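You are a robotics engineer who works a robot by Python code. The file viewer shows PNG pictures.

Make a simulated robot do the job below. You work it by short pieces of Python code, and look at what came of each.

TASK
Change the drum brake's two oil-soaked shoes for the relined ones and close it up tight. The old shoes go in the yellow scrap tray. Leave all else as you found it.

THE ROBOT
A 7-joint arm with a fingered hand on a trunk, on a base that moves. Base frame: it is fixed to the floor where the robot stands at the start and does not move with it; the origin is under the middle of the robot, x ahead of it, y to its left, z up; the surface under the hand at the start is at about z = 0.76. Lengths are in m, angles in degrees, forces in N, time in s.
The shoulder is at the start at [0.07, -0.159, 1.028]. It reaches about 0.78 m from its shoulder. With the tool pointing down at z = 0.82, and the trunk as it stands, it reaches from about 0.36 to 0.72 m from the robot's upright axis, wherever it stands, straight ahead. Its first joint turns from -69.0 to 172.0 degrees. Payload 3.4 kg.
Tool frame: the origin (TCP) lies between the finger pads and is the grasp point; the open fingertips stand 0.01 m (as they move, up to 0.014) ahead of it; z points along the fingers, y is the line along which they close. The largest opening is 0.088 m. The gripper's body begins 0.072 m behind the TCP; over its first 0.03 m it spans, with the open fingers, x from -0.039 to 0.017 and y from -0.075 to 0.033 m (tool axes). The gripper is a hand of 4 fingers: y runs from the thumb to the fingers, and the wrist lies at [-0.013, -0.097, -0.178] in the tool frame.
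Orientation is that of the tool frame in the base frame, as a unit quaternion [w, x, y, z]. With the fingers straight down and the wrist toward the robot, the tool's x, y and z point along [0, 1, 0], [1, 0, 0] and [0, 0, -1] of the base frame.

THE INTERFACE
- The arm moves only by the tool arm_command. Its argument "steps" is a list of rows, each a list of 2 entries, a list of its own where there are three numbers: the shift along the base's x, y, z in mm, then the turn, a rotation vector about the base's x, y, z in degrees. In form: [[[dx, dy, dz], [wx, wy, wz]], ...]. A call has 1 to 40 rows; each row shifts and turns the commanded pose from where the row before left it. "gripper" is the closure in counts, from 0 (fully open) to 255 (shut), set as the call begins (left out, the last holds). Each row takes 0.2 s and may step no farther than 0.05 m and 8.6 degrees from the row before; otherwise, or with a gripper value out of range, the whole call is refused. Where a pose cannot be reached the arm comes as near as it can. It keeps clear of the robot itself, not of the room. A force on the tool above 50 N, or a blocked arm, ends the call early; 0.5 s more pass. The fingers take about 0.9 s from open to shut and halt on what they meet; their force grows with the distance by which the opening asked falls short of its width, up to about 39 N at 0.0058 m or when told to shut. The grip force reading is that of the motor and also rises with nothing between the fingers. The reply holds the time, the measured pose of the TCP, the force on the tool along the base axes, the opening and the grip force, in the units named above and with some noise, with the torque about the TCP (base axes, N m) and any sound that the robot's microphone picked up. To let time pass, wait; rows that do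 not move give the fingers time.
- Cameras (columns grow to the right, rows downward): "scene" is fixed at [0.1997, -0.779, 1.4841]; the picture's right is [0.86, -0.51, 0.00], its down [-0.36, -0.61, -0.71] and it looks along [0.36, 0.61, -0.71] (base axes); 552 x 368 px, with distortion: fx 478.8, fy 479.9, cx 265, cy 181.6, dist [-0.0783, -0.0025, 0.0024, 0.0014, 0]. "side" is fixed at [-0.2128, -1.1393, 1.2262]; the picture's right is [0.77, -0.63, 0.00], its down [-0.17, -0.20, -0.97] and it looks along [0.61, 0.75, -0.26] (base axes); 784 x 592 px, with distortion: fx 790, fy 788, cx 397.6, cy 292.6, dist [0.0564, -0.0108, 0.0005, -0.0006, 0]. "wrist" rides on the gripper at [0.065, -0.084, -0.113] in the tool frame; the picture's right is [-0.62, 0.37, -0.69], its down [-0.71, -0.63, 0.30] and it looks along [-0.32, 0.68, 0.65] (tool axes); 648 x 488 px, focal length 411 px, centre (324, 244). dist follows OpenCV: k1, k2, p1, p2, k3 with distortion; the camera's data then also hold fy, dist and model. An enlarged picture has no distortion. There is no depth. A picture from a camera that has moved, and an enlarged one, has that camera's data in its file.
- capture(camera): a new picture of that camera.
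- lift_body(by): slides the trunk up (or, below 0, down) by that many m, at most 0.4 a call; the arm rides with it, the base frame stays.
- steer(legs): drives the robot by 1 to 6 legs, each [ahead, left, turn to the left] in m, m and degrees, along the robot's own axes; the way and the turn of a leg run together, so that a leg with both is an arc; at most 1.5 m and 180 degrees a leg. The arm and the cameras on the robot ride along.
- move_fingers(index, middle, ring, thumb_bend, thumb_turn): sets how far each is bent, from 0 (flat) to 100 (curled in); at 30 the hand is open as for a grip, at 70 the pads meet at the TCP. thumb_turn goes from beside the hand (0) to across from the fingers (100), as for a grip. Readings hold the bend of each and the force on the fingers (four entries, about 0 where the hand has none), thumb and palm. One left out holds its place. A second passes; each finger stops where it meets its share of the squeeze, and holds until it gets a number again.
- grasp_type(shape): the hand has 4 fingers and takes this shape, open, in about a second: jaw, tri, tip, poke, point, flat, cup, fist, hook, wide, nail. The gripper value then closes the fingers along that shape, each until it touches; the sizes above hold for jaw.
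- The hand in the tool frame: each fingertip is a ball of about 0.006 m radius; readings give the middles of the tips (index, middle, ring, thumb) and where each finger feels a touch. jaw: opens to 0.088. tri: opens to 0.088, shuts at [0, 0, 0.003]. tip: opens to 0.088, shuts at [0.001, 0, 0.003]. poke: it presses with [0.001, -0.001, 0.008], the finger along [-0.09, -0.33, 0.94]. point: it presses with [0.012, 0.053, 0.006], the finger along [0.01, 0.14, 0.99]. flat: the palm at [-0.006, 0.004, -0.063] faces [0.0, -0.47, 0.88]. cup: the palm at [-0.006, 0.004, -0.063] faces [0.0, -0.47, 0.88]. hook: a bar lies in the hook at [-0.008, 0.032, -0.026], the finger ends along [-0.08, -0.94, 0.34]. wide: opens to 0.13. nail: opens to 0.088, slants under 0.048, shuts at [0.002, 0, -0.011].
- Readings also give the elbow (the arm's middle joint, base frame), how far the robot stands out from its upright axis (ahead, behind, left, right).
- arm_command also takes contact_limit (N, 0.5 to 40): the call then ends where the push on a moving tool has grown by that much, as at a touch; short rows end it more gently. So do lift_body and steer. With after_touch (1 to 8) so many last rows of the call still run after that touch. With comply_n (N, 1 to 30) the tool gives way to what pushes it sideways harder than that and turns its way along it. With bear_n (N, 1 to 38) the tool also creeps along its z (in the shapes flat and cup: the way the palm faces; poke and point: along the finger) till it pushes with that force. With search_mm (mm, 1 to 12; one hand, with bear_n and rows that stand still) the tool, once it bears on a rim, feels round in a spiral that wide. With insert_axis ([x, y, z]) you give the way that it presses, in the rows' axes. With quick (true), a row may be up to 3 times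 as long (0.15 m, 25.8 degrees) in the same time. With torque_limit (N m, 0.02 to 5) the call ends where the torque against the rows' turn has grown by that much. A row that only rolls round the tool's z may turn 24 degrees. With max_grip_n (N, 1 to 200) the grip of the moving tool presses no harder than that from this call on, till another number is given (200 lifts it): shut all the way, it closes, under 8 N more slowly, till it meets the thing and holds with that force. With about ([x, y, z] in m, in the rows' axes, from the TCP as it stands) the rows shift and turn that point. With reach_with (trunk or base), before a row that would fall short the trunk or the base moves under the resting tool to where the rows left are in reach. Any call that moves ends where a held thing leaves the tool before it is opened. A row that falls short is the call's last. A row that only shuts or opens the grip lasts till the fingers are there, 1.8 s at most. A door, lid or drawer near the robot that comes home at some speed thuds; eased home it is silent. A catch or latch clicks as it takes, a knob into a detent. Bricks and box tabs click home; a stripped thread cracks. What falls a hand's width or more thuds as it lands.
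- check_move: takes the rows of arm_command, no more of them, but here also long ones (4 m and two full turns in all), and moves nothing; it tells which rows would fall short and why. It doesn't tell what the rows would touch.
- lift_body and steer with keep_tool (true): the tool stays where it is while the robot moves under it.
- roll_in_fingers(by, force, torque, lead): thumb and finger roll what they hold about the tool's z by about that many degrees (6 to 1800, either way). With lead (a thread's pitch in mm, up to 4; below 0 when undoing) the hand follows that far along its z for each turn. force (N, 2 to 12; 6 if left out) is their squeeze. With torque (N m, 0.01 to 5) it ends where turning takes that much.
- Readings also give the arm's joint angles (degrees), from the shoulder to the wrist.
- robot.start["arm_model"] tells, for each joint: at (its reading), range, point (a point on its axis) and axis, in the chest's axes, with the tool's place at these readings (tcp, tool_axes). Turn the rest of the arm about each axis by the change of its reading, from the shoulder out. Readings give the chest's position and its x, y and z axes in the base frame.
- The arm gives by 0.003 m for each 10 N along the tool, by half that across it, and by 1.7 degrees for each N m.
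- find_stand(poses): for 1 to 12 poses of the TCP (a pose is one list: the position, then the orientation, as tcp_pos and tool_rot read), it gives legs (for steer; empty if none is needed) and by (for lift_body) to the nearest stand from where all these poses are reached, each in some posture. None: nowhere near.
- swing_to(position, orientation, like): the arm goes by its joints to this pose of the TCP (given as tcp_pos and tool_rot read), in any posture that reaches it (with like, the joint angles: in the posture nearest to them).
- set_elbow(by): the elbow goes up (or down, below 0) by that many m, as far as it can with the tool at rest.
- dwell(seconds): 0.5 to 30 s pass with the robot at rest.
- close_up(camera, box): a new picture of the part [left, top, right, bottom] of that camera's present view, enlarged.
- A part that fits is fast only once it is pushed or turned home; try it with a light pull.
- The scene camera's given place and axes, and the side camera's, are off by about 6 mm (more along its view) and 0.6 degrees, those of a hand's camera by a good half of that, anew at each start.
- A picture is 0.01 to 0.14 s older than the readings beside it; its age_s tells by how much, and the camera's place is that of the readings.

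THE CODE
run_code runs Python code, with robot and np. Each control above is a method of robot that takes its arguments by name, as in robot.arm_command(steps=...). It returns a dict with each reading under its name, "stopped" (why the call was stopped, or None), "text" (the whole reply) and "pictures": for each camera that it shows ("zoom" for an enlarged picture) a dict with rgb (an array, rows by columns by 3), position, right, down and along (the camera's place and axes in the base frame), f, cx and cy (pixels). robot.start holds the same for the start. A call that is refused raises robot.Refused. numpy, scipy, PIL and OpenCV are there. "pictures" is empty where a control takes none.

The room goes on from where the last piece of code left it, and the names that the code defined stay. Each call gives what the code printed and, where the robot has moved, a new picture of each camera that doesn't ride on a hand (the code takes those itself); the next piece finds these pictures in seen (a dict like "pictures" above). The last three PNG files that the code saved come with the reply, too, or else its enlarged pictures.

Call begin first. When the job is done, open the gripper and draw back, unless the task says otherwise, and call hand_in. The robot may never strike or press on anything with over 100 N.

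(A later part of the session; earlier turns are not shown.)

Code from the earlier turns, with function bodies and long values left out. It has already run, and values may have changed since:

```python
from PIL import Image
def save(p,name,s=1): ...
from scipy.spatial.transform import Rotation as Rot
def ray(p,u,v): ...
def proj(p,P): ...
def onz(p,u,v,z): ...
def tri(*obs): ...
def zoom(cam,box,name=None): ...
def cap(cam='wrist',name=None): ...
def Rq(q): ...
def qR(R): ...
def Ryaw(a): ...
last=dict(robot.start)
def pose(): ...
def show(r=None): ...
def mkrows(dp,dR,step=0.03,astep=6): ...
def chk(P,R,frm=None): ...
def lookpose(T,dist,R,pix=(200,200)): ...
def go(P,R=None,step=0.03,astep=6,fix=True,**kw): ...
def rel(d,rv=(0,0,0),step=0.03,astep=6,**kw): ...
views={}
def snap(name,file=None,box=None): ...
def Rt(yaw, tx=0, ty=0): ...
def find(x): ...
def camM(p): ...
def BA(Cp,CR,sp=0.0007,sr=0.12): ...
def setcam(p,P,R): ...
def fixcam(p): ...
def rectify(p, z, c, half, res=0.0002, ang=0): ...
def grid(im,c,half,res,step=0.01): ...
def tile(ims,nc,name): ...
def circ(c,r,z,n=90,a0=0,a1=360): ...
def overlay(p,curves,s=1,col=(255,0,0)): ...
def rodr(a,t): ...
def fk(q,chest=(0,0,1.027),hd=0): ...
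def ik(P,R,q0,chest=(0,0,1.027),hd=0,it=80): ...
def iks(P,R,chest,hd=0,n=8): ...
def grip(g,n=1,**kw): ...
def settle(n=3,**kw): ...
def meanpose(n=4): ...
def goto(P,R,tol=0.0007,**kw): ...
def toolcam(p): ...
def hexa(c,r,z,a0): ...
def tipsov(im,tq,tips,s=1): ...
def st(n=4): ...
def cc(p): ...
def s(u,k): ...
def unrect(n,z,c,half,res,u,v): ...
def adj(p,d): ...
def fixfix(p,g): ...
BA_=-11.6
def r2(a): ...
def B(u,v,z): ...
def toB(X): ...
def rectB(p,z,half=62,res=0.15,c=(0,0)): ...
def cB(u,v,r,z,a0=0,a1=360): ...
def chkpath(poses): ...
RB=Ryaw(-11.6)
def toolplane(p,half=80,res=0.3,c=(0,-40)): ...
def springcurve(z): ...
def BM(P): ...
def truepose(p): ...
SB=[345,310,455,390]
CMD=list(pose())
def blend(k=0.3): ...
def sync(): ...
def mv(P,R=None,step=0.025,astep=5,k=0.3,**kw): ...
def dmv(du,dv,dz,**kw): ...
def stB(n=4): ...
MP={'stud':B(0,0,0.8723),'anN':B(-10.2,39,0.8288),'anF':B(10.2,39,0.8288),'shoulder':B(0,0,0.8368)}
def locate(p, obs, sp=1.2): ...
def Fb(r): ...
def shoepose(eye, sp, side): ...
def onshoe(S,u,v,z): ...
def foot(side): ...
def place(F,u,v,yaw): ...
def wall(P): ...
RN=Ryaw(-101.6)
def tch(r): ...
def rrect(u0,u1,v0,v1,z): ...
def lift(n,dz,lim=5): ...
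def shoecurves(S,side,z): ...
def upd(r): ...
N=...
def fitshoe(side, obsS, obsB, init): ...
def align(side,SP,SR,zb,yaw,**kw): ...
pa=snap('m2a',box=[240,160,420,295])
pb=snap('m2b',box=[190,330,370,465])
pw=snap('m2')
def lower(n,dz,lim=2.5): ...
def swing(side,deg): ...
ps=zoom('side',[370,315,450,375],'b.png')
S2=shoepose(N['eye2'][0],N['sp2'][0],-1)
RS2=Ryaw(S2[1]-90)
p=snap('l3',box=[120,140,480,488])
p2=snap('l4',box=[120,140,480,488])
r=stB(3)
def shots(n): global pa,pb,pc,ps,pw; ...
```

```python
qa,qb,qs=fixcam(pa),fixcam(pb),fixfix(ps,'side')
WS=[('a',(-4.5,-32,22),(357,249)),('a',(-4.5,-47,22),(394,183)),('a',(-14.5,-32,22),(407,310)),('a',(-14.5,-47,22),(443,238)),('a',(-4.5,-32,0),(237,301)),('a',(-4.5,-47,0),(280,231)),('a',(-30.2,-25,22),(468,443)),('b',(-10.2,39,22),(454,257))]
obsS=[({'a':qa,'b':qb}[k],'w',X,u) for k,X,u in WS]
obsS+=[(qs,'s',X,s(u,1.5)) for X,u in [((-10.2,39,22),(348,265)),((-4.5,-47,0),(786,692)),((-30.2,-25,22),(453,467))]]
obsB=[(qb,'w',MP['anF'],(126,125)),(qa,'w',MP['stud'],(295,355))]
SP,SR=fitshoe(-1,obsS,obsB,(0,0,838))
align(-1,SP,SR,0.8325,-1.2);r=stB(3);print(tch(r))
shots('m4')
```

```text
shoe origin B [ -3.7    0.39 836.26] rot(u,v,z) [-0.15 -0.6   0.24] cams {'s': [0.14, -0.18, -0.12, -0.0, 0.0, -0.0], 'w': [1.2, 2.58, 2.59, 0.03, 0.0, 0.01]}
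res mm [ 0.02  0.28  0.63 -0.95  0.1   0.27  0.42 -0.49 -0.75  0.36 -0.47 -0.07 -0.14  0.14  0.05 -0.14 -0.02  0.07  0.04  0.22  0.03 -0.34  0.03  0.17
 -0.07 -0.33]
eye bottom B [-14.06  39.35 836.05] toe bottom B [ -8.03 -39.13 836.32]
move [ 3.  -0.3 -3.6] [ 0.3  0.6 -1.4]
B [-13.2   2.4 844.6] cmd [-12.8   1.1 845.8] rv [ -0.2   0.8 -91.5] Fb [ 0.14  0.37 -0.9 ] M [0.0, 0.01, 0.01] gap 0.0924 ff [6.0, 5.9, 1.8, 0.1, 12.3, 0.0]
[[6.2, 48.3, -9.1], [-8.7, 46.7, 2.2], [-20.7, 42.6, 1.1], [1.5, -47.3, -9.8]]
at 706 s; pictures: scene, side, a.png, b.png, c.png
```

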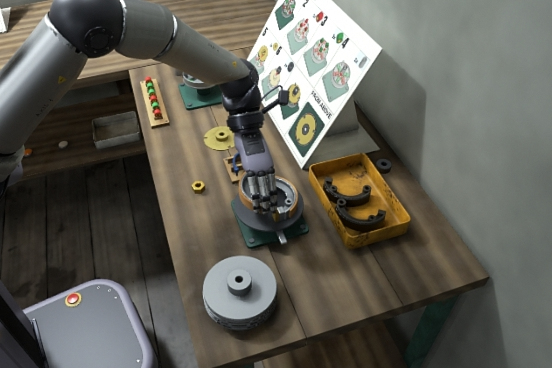

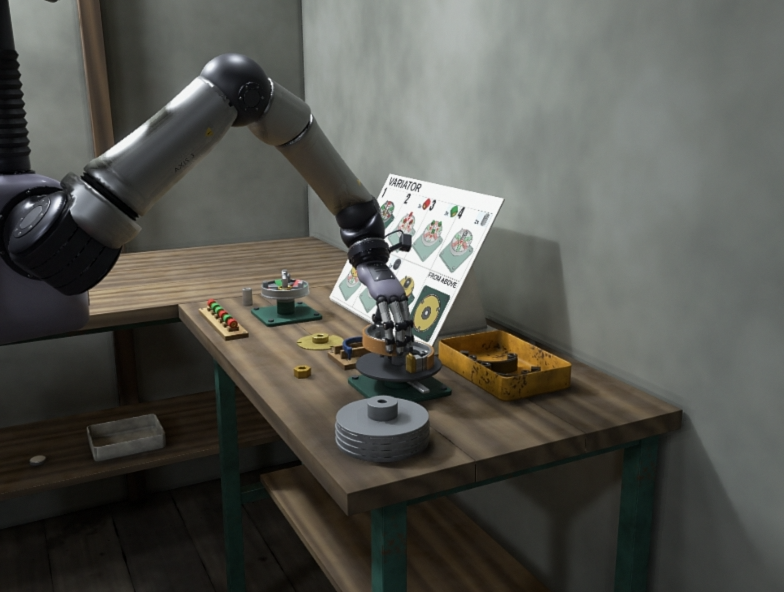

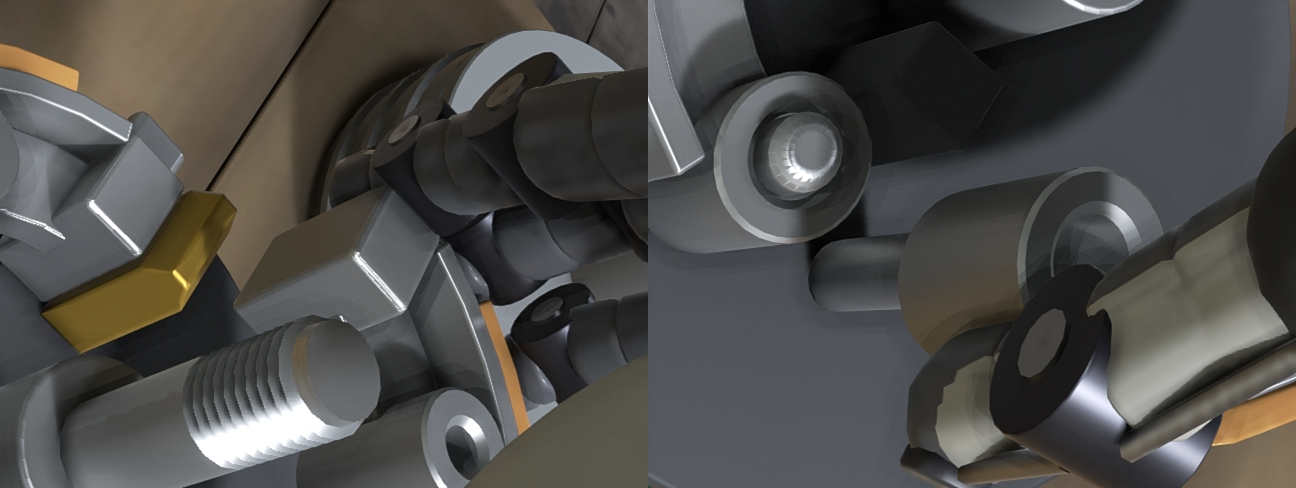

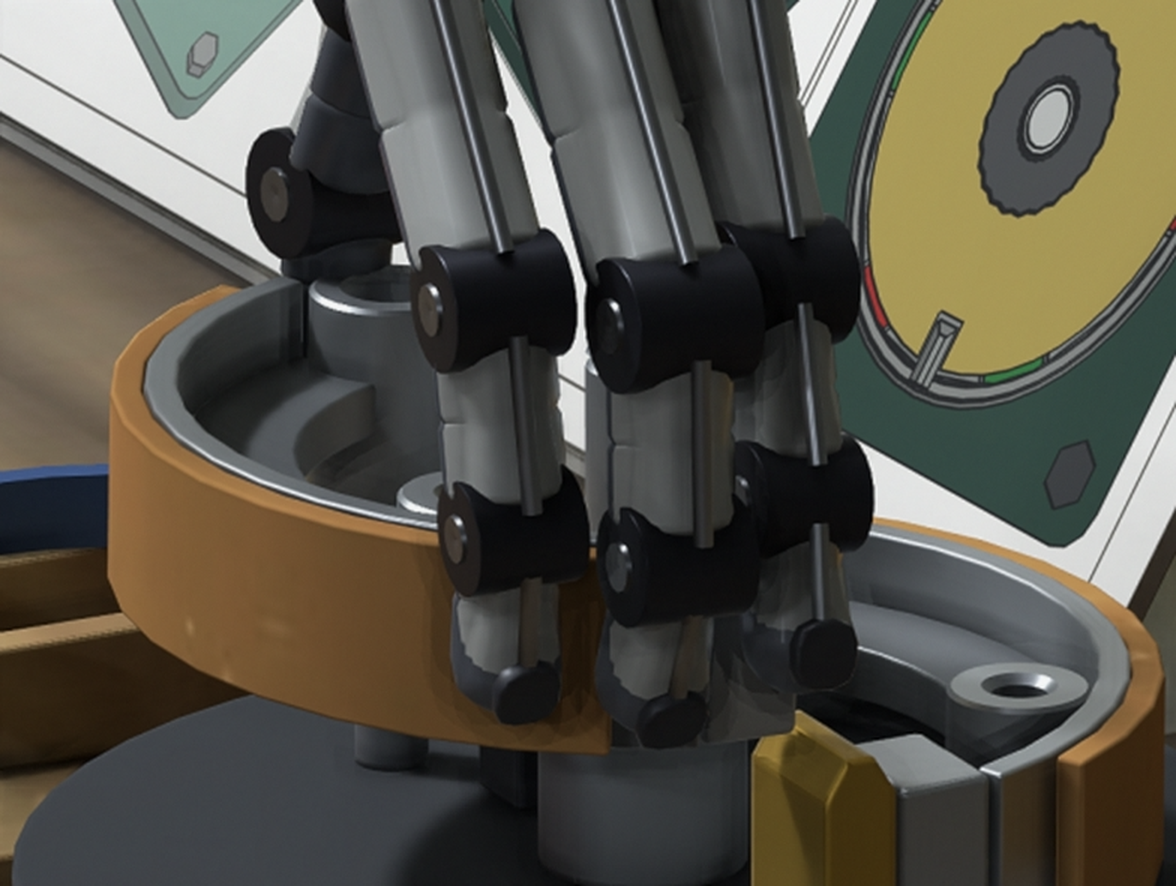

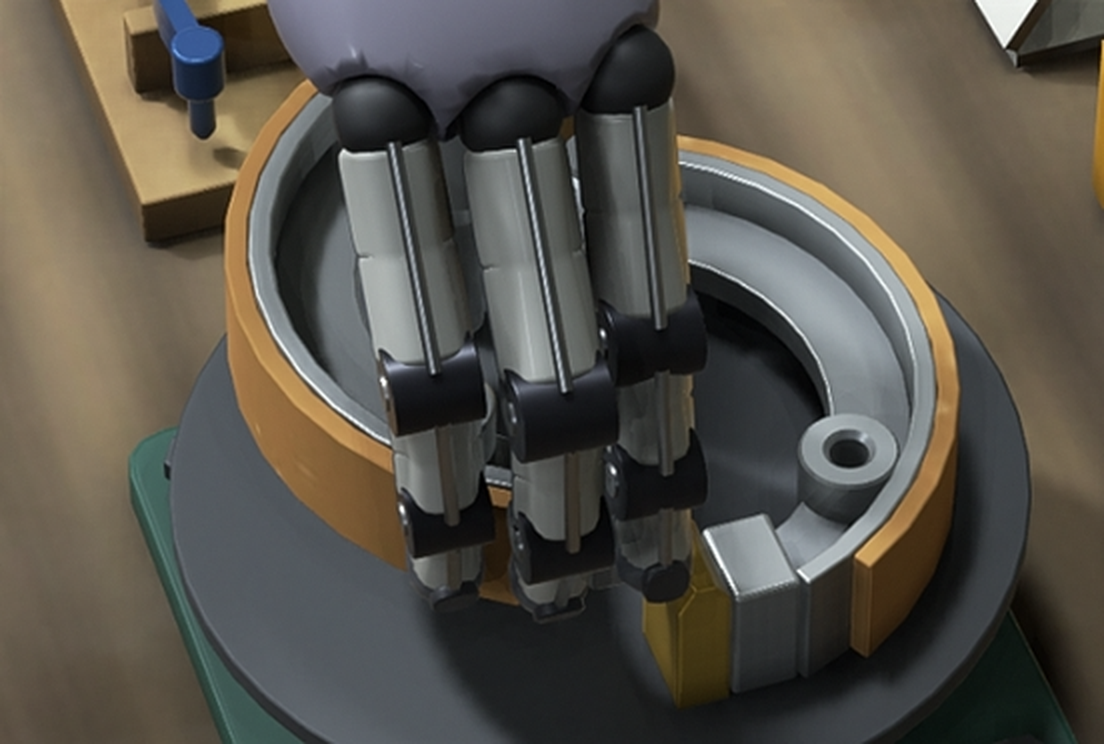

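```python
dmv(0.3,0,0)
ok=lower(6,4.5);print(ok)
ps=zoom('side',[355,315,435,375],'b.png');snap('m5','a.png',box=[120,170,440,470]);
```

```text
B [-12.4   1.5 838.9] cmd [-12.5   1.1 841.3] rv [ -0.2   0.8 -91.5] Fb [-0.1  -0.12 -0.64] M [0.01, 0.03, 0.04] gap 0.0923 ff [5.8, 5.6, 1.7, 0.0, 11.5, 0.0]
    [[6.1, 47.9, -8.8], [-8.7, 47.4, 3.0], [-20.9, 42.8, 1.3], [0.5, -46.9, -9.7]]
B [-13.7   2.  835.8] cmd [-12.5   1.1 836.8] rv [ -0.2   0.8 -91.6] Fb [-0.21 -3.76 -0.28] M [0.02, -0.01, -0.01] gap 0.0923 ff [7.2, 6.7, 2.0, 0.0, 10.4, 0.0]
    [[6.0, 48.0, -8.9], [-9.6, 46.5, 2.6], [-21.1, 43.0, 0.4], [0.2, -46.5, -10.5]]
B [-12.7   2.6 832.7] cmd [-12.5   0.5 832.3] rv [ -0.2   0.8 -91.5] Fb [-0.07 -2.25 -0.32] M [-0.01, 0.0, 0.01] gap 0.0923 ff [6.5, 6.4, 2.0, 0.0, 11.3, 0.0]
    [[5.4, 47.5, -9.2], [-9.4, 46.8, 3.3], [-20.8, 43.1, 0.6], [0.6, -46.6, -9.9]]
B [-13.2   0.2 827.1] cmd [-12.5   0.  827.8] rv [ -0.2   0.8 -91.6] Fb [ 0.25 -0.15 -1.04] M [0.05, 0.0, -0.02] gap 0.0923 ff [5.9, 6.0, 1.8, 0.1, 12.1, 0.1]
    [[5.4, 48.0, -8.6], [-9.2, 47.4, 2.8], [-20.9, 43.4, 1.4], [-0.1, -46.0, -9.7]]
B [-12.3   1.1 824.3] cmd [-12.5   0.  823.3] rv [ -0.2   0.8 -91.5] Fb [-0.32 -0.54 -0.88] M [0.0, 0.02, -0.02] gap 0.0923 ff [6.0, 6.0, 1.9, 0.0, 12.0, 0.0]
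    [[6.2, 48.4, -8.8], [-8.8, 46.4, 3.4], [-21.3, 42.9, 0.7], [0.1, -45.9, -8.9]]
B [-13.5   1.6 818.6] cmd [-12.5   0.  818.8] rv [ -0.2   0.8 -91.5] Fb [-0.47  0.13 -0.84] M [0.02, 0.0, -0.02] gap 0.0936 ff [5.5, 6.4, 1.9, 0.0, 12.1, 0.0]
    [[6.2, 47.3, -9.7], [-9.2, 47.1, 3.6], [-19.3, 43.6, 0.7], [-0.4, -46.4, -9.8]]
True
at 717 s; pictures: scene, side, b.png, a.png
```

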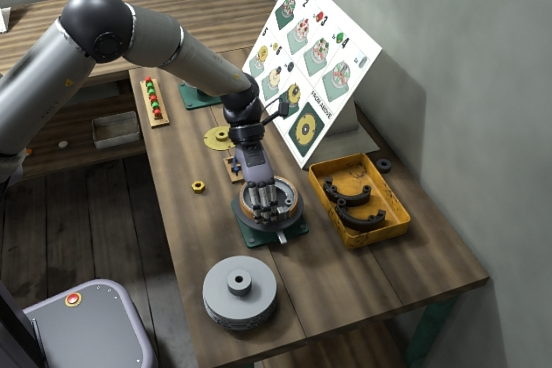

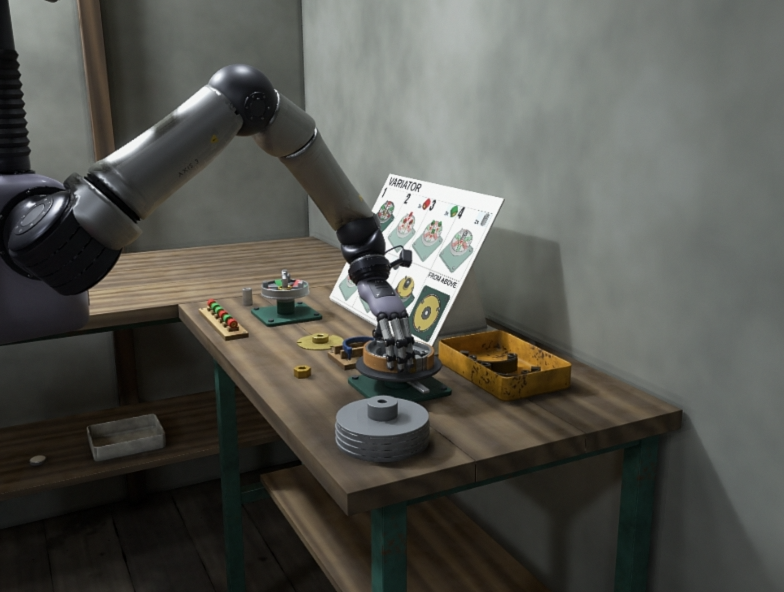

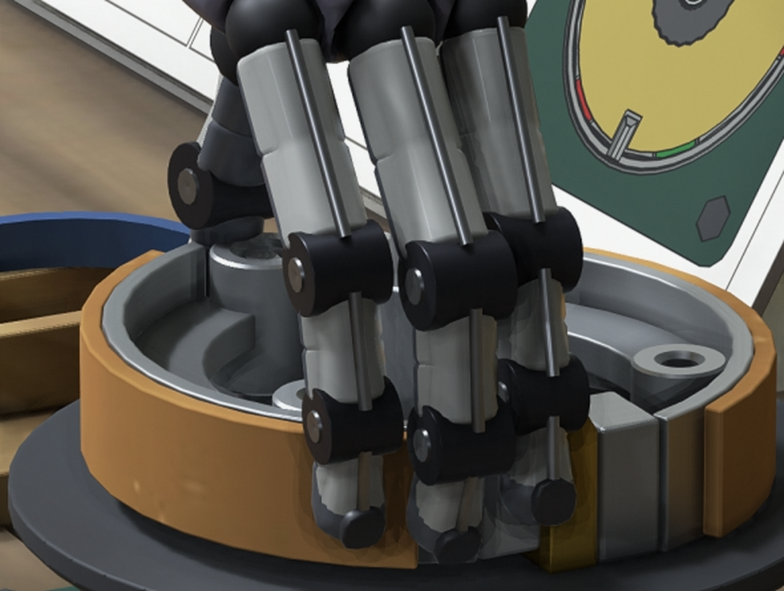

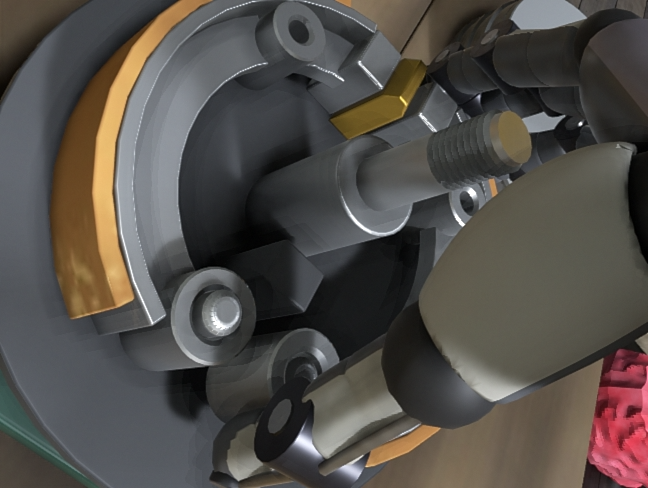

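```python
swing(-1,1.1);stB(3);ok=lower(4,1.8,lim=0.3);print(ok)
grip(42,2);r=stB(3)
r=dmv(0,0,25,step=0.003,contact_limit=3);dmv(0,0,85,step=0.015)
R=Rt(45,25,15);P=lookpose([0.51,-0.249,0.825],0.25,R,(200,230))
mv(B(0,-20,0.94),Ryaw(-30));print(chkpath([(P,R)]))
mv(P,R);settle(3);print(last['joint angles'])
p=snap('o5',box=[40,100,360,360]);save(p,'a.png',1.5)
zoom('side',SB,'b.png');
```

```text
B [-12.9   0.1 819.4] cmd [-11.8   0.  818.8] rv [ -0.1   1.1 -90.5] Fb [-1.97 -0.65 -0.92] M [0.0, 0.03, -0.04] gap 0.0936 ff [5.5, 6.5, 1.9, 0.0, 11.8, 0.0]
B [-12.7   0.8 817.7] cmd [-12.2  -0.1 817. ] rv [  0.    1.  -90.3] Fb [-0.68  0.49 -0.21] M [0.03, -0.01, 0.02] gap 0.0936 ff [5.3, 6.0, 1.7, 0.1, 12.2, 0.0]
    [[6.2, 48.0, -9.5], [-9.5, 47.0, 3.0], [-21.4, 43.4, 1.4], [0.5, -46.1, -10.2]]
B [-11.2   0.6 816.7] cmd [-12.3  -0.1 815.2] rv [ -0.2   1.1 -90.5] Fb [-0.09 -0.2  -0.84] M [0.0, -0.04, 0.0] gap 0.0936 ff [5.5, 6.5, 2.3, 0.0, 11.6, 0.1]
    [[6.2, 48.0, -9.1], [-9.0, 47.1, 3.5], [-20.3, 43.3, 0.8], [0.5, -45.4, -9.5]]
B [-11.7  -0.4 815.6] cmd [-12.3  -0.1 813.4] rv [ -0.2   0.8 -90.3] Fb [0.03 0.54 1.22] M [-0.11, 0.01, 0.02] gap 0.0936 ff [5.5, 6.5, 2.0, 0.0, 12.3, 0.1]
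    [[5.9, 48.3, -9.8], [-9.9, 46.8, 2.8], [-20.8, 42.3, 0.9], [0.8, -47.1, -9.4]]
False
B [-12.7   0.5 815.4] cmd [-12.3  -0.1 813.4] rv [ -0.2   1.  -90.2] Fb [-0.23  0.31 -0.17] M [0.01, -0.03, 0.01] gap 0.1086 ff [0.0, 0.1, 0.0, 0.0, 0.2, 0.0]
every row is in reach
[117.2, 37.8, 41.5, 44.7, -34.8, -87.7, -45.4]
at 737 s; pictures: scene, side, a.png, b.png
```

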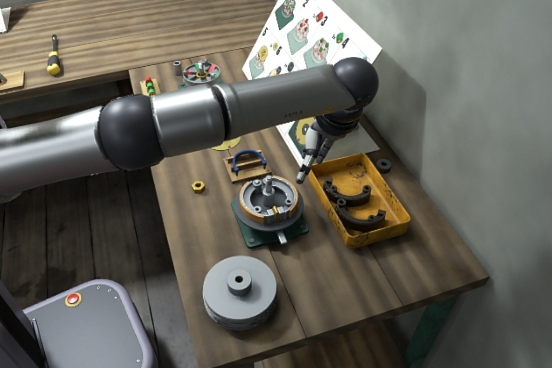

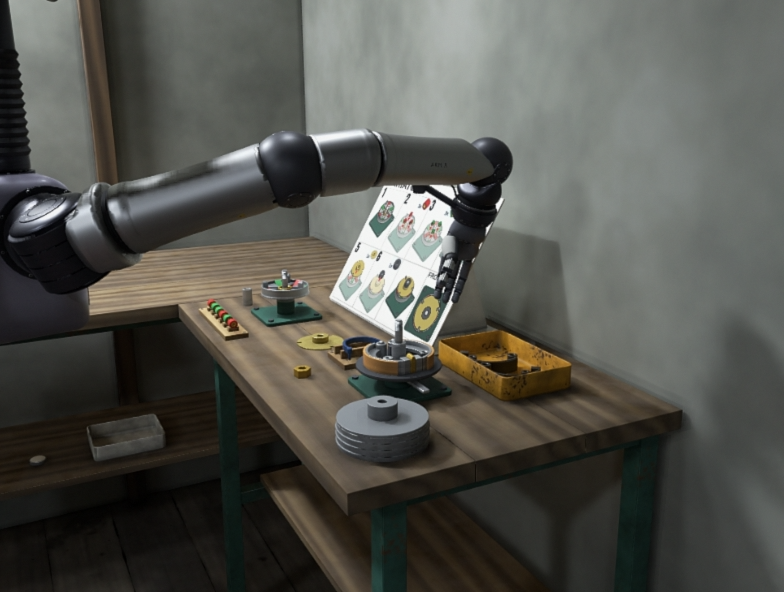

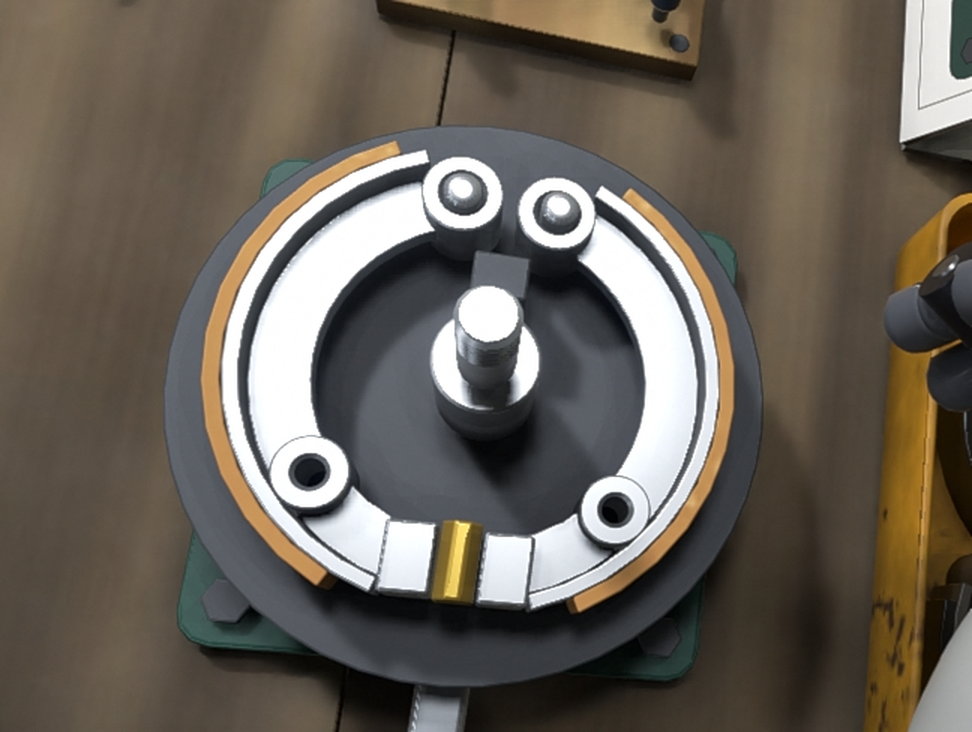

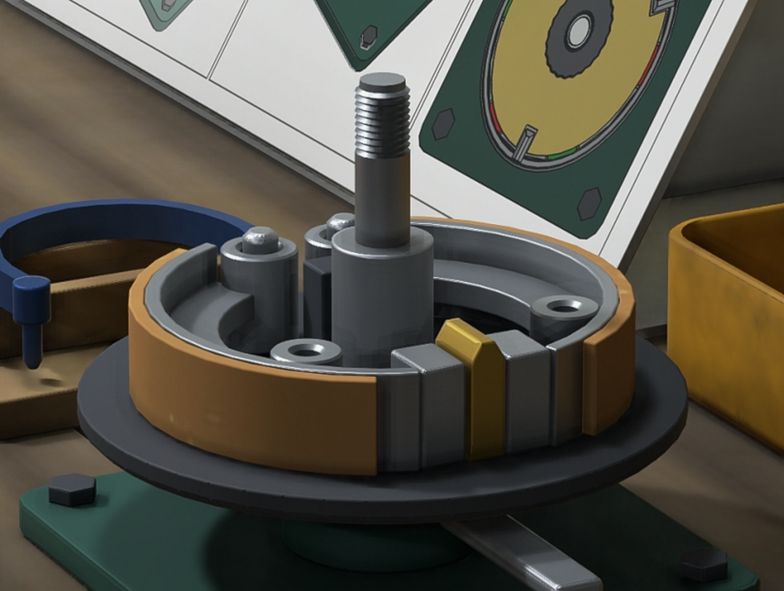

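```python
mv(B(0,0,0.95),Ryaw(10));upd(robot.grasp_type(shape='tri'));grip(38,1,max_grip_n=200)
print(chkpath([(B(0,138,0.90),RB),(B(0,138,0.793),RB),(B(0,138,0.905),RB),(B(0,-8,0.905),RB),(B(0,-8,0.833),RB)]))
mv(B(0,138,0.92),RB);mv(B(0,138,0.808),RB,step=0.015);r=stB();print(r['joint angles'],r['elbow'])
p=snap('s6',box=[120,140,480,460]);q=fixcam(p);q5=fixcam(views['s5'])
print(toB(onz(q5,1057-648,229,0.7945)))
tile([p['rgb'],views['s5']['rgb']],2,'a.png')
zoom('side',[310,310,420,390],'b.png');
```

```text
every row is in reach
B [ -0.3 135.7 808.9] cmd [ -0.1 137.3 808.2] rv [ 0.1  0.2 -0. ] Fb [ 0.15  0.09 -0.26] M [0.03, -0.01, -0.03] gap 0.0735 ff [0.0, 0.0, 0.0, 0.1, 0.0, 0.1]
[134.5, 16.3, 21.5, 109.8, -110.9, -32.7, 110.0] [0.2852, -0.2262, 1.2053]
[ 29.5391 123.6247 794.5   ]
at 746 s; pictures: scene, side, a.png, b.png
```

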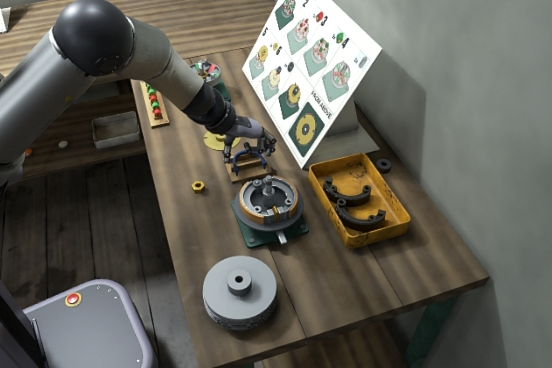

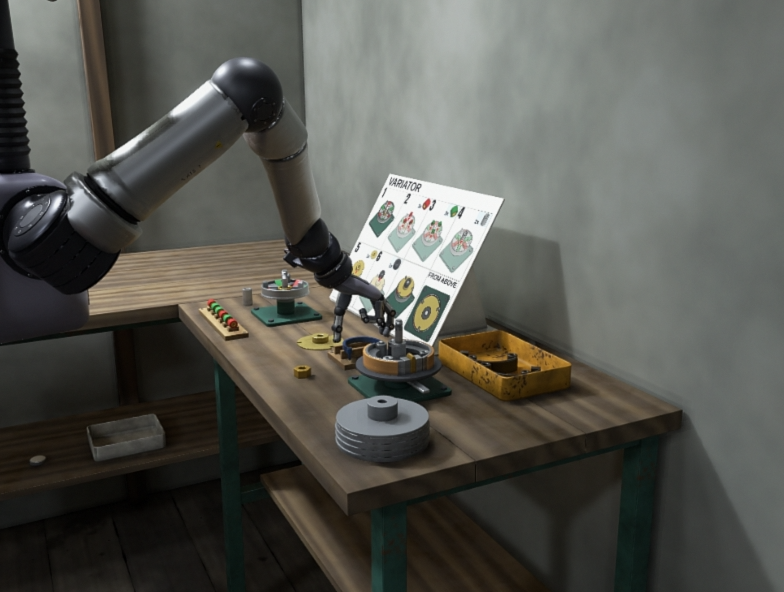

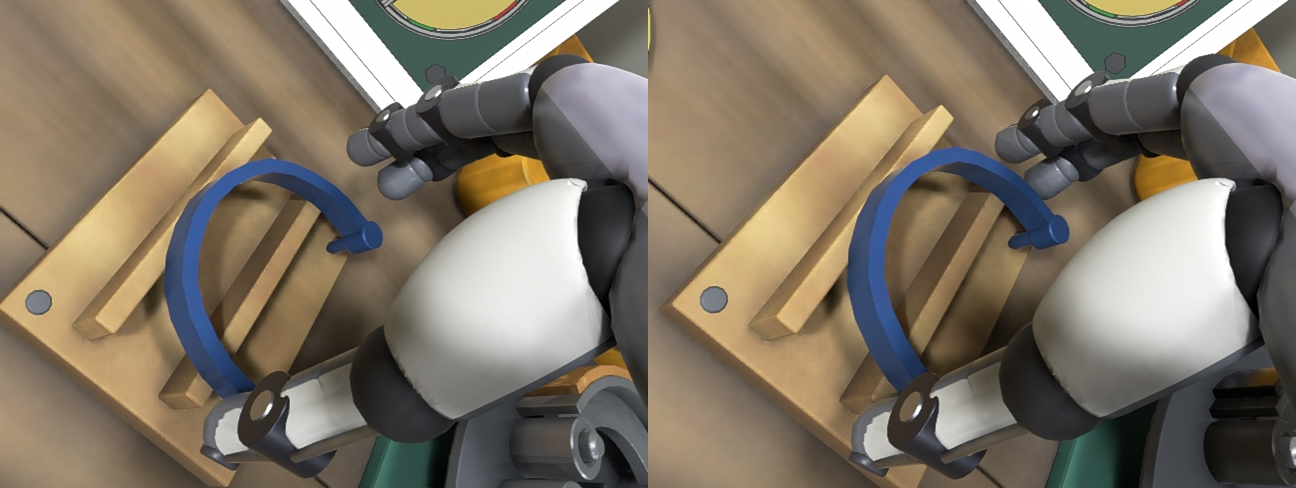

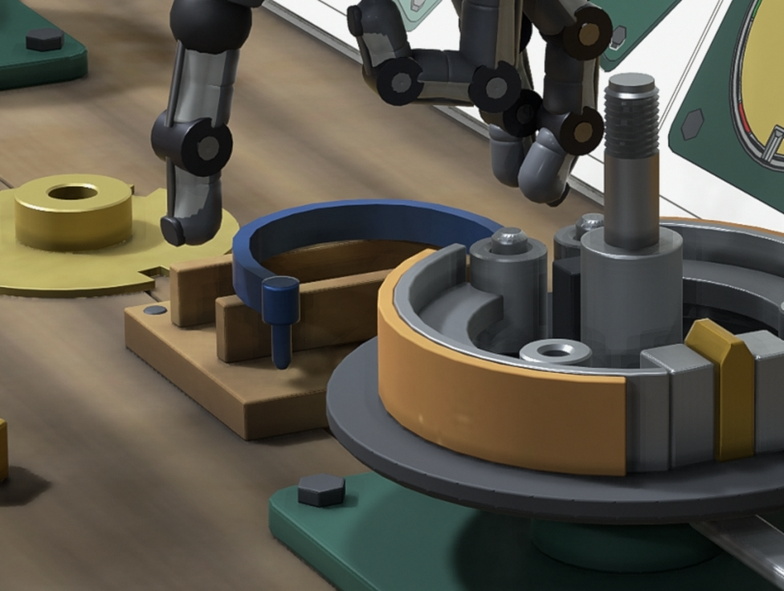

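```python
a=onz(toolcam(views['s5']),409,229,-0.0012);b=onz(toolcam(p),373,235,-0.0012+0.0157);print(a,b)
d=CMD[1].apply([b[0]-a[0],b[1]-a[1],0]);mv(CMD[0]+d,k=0)
r=dmv(0,0,-15,step=0.0015,contact_limit=2);r=stB(3)
p=snap('s7',box=[120,140,480,460])
grip(255,2,max_grip_n=7);grip(255,2,max_grip_n=12);r=stB(3);print(r['fingertips'],tch(r))
p2=snap('s8',box=[120,140,480,460])
dmv(0,0,20,step=0.003);r=stB(3);print(tch(r));p3=snap('s9',box=[120,140,480,460])
tile([p['rgb'],views['s5']['rgb'],p3['rgb'],views['s3']['rgb']],2,'a.png')
```

```text
[-0.0154  0.0283 -0.0012] [-0.0153  0.0307  0.0145]
B [  2.1 137.  793.3] cmd [  2.4 137.4 793.2] rv [ 0.1  0.2 -0. ] Fb [-0.04 -0.04 -0.02] M [-0.01, -0.01, 0.02] gap 0.0735 ff [0.1, 0.0, 0.1, 0.0, 0.0, 0.1]
B [  1.9 137.1 793.5] cmd [  2.4 137.4 793.2] rv [ 0.1  0.2 -0. ] Fb [-0.65 -0.21  0.5 ] M [0.01, 0.04, 0.0] gap 0.0627 ff [4.6, 5.9, 0.0, 0.0, 11.1, 0.1]
[[0.0069, 0.037, 0.004], [-0.0074, 0.0385, 0.0029], [-0.0211, -0.0041, -0.0548], [0.0006, -0.0362, 0.0028]] [[5.7, 34.0, 4.1], [-7.0, 35.2, 2.5], None, [-0.4, -32.2, 3.1]]
B [  2.9 137.1 815.3] cmd [  2.4 137.4 813.2] rv [ 0.1  0.2 -0. ] Fb [ 0.15 -0.12 -0.36] M [0.03, 0.01, 0.03] gap 0.0628 ff [4.6, 6.1, 0.0, 0.0, 10.7, 0.0]
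[[5.9, 34.0, 4.3], [-7.6, 35.4, 3.2], None, [-0.5, -31.7, 2.6]]
at 755 s; pictures: scene, side, a.png
```

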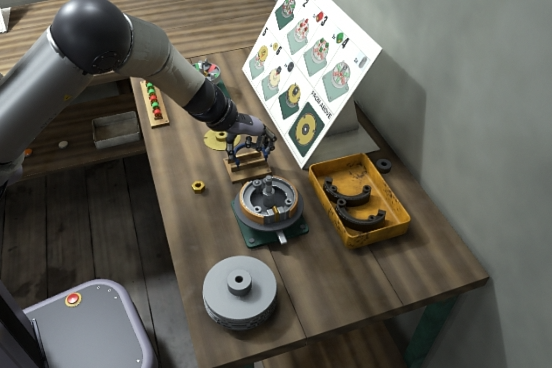

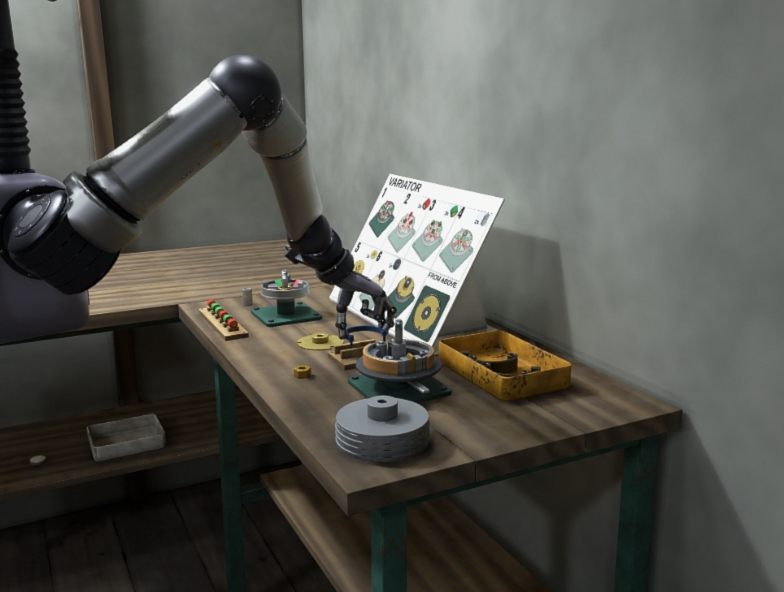

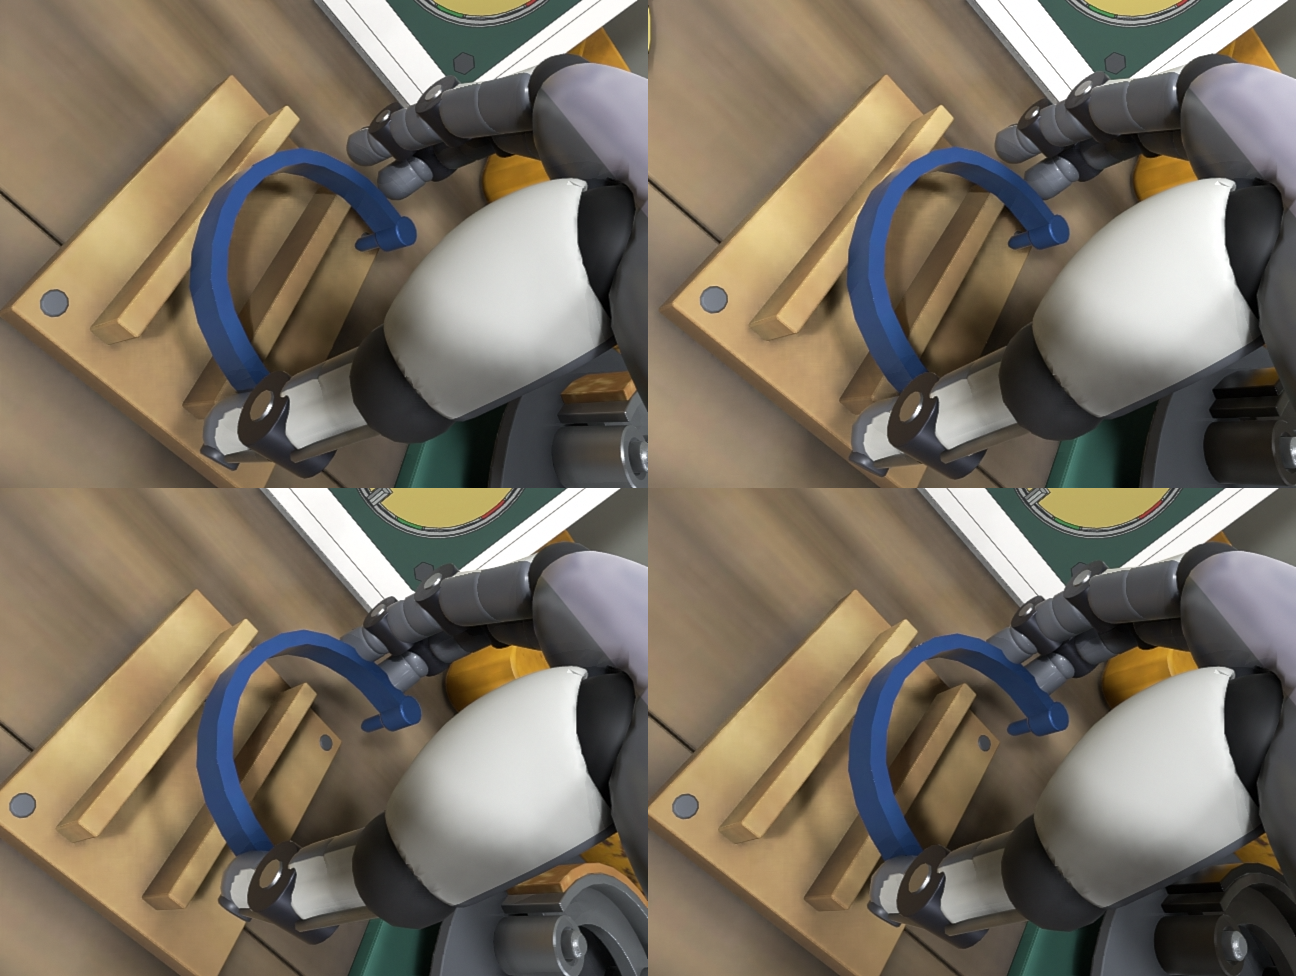

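```python
dmv(0,0,92,step=0.02)
mv(B(-0.5,-8,0.905),RB,step=0.02);mv(B(-0.5,-8,0.851),RB,step=0.008,contact_limit=3);r=stB(3);print(tch(r),r['joint angles'],r['elbow'])
def sshots():
    global ps,pc,pw
    ps=zoom('side',[365,320,445,380],None);pc=zoom('scene',[235,175,305,225]);pw=snap('s10',box=[280,240,440,360])
    save(ps,'a.png',1.5);save(pc,'b.png',2);save(pw,'c.png')
sshots()
```

```text
B [ -0.6  -6.7 851.3] cmd [ -0.5  -7.6 851.1] rv [-0.  -0.2 -0. ] Fb [-0.04  0.24 -0.56] M [-0.01, 0.02, 0.0] gap 0.062 ff [5.8, 6.2, 0.1, 0.0, 11.5, 0.1]
[[5.6, 33.7, 4.1], [-5.6, 35.5, 3.3], None, [-1.0, -32.5, 3.1]] [152.0, 39.8, 6.1, 116.2, -108.6, -29.0, 83.6] [0.1971, -0.3339, 1.2079]
at 762 s; pictures: scene, side, a.png, b.png, c.png
```

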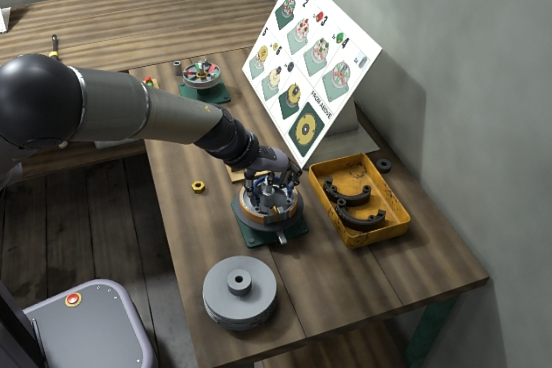

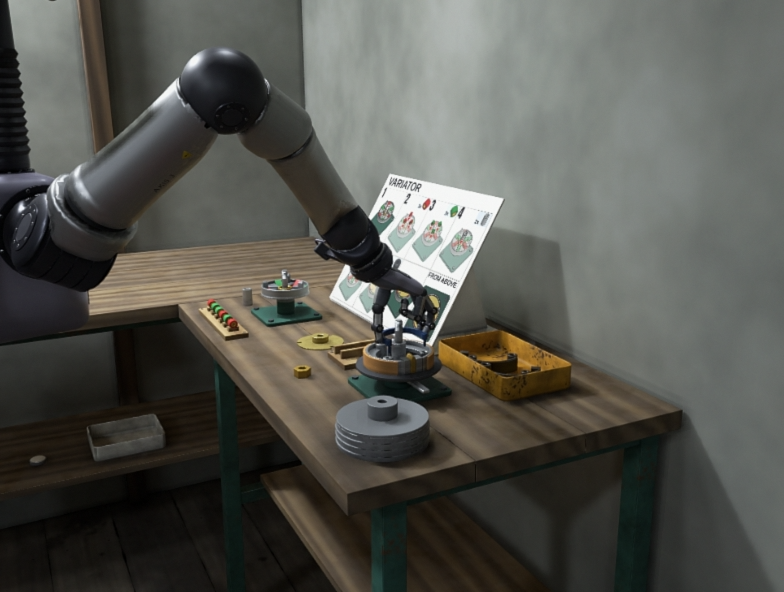

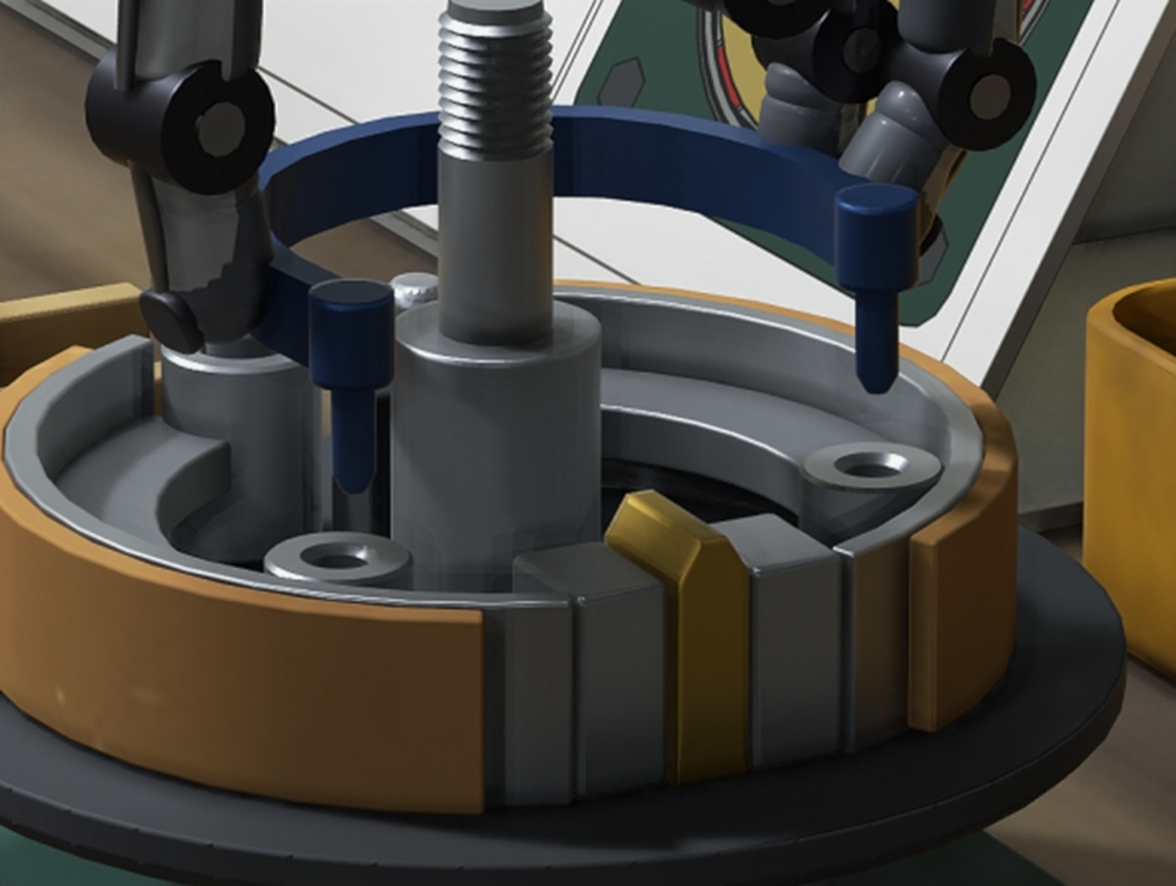

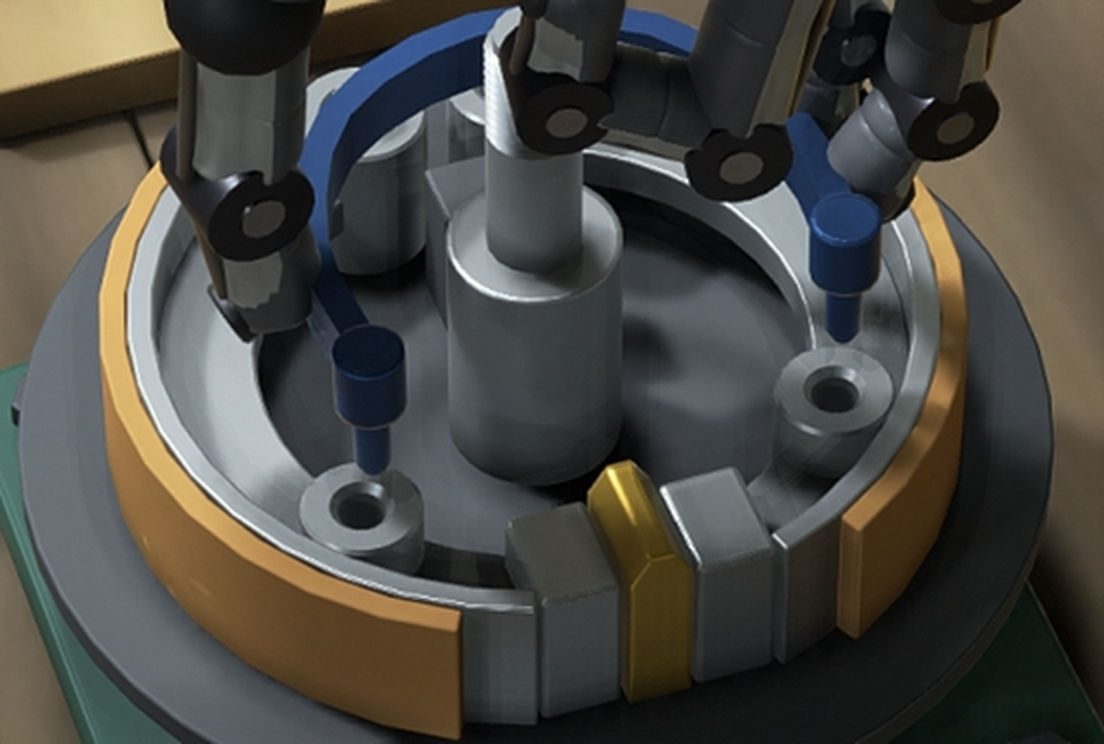

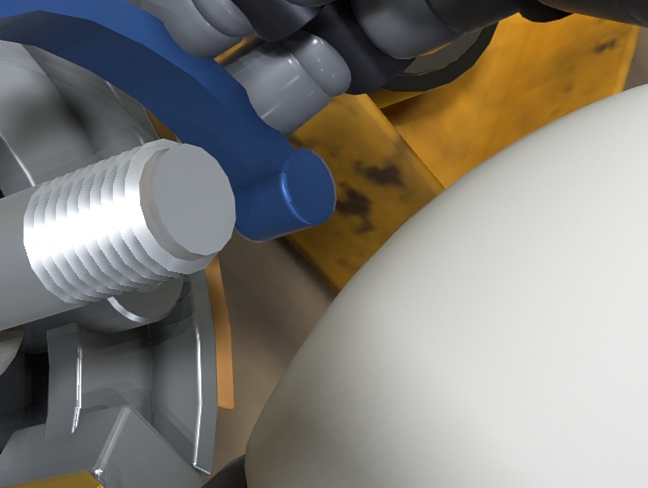

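```python
qs,qc=fixfix(ps,'side'),fixfix(pc,'scene')
def T2(a,b): X,e=tri((qs,*s(a,1.5)),(qc,*s(b,2)));return toB(X).round(2),(e*1e3).round(2)
hA,hB=T2((337,555),(360,504)),T2((872,464),(834,389));kA,kB=T2((351,292),(368,349)),T2((877,196),(845,217));tA,tB=T2((353,489),(373,466)),T2((877,389),(843,335))
for n,x in zip(['holeA','holeB','knobA','knobB','tipA','tipB'],[hA,hB,kA,kB,tA,tB]): print(n,*x)
```

```text
holeA [-30.56 -23.99 824.38] [0.03 0.03]
holeB [ 30.4  -25.25 824.6 ] [0.04 0.04]
knobA [-29.19 -24.53 852.21] [0.02 0.02]
knobB [ 31.74 -23.26 852.8 ] [0.08 0.08]
tipA [-28.98 -24.53 831.32] [0.06 0.06]
tipB [ 32.02 -23.36 831.9 ] [0.01 0.01]
at 762 s; pictures: none, as the robot has not moved
```

```python
c=B(1.5,-23.95,0.8316);dR=Rot.from_euler('z',-2.2,degrees=True)*Rot.from_rotvec(np.r_[r2(BA_)@[0,0.35],0],degrees=True)
mv(B(-0.08,-24.6,0.8268)+dR.apply(CMD[0]-c),dR*CMD[1],step=0.002,astep=1,k=0,contact_limit=3);stB(3);sshots()
```

```text
B [ -0.8  -8.6 848. ] cmd [ -1.4  -8.2 846.3] rv [ 0.4  0.3 -2. ] Fb [ 0.25 -0.07 -0.67] M [-0.02, 0.01, 0.01] gap 0.0592 ff [5.5, 6.1, 0.0, 0.0, 11.4, 0.0]
at 764 s; pictures: scene, side, a.png, b.png, c.png
```

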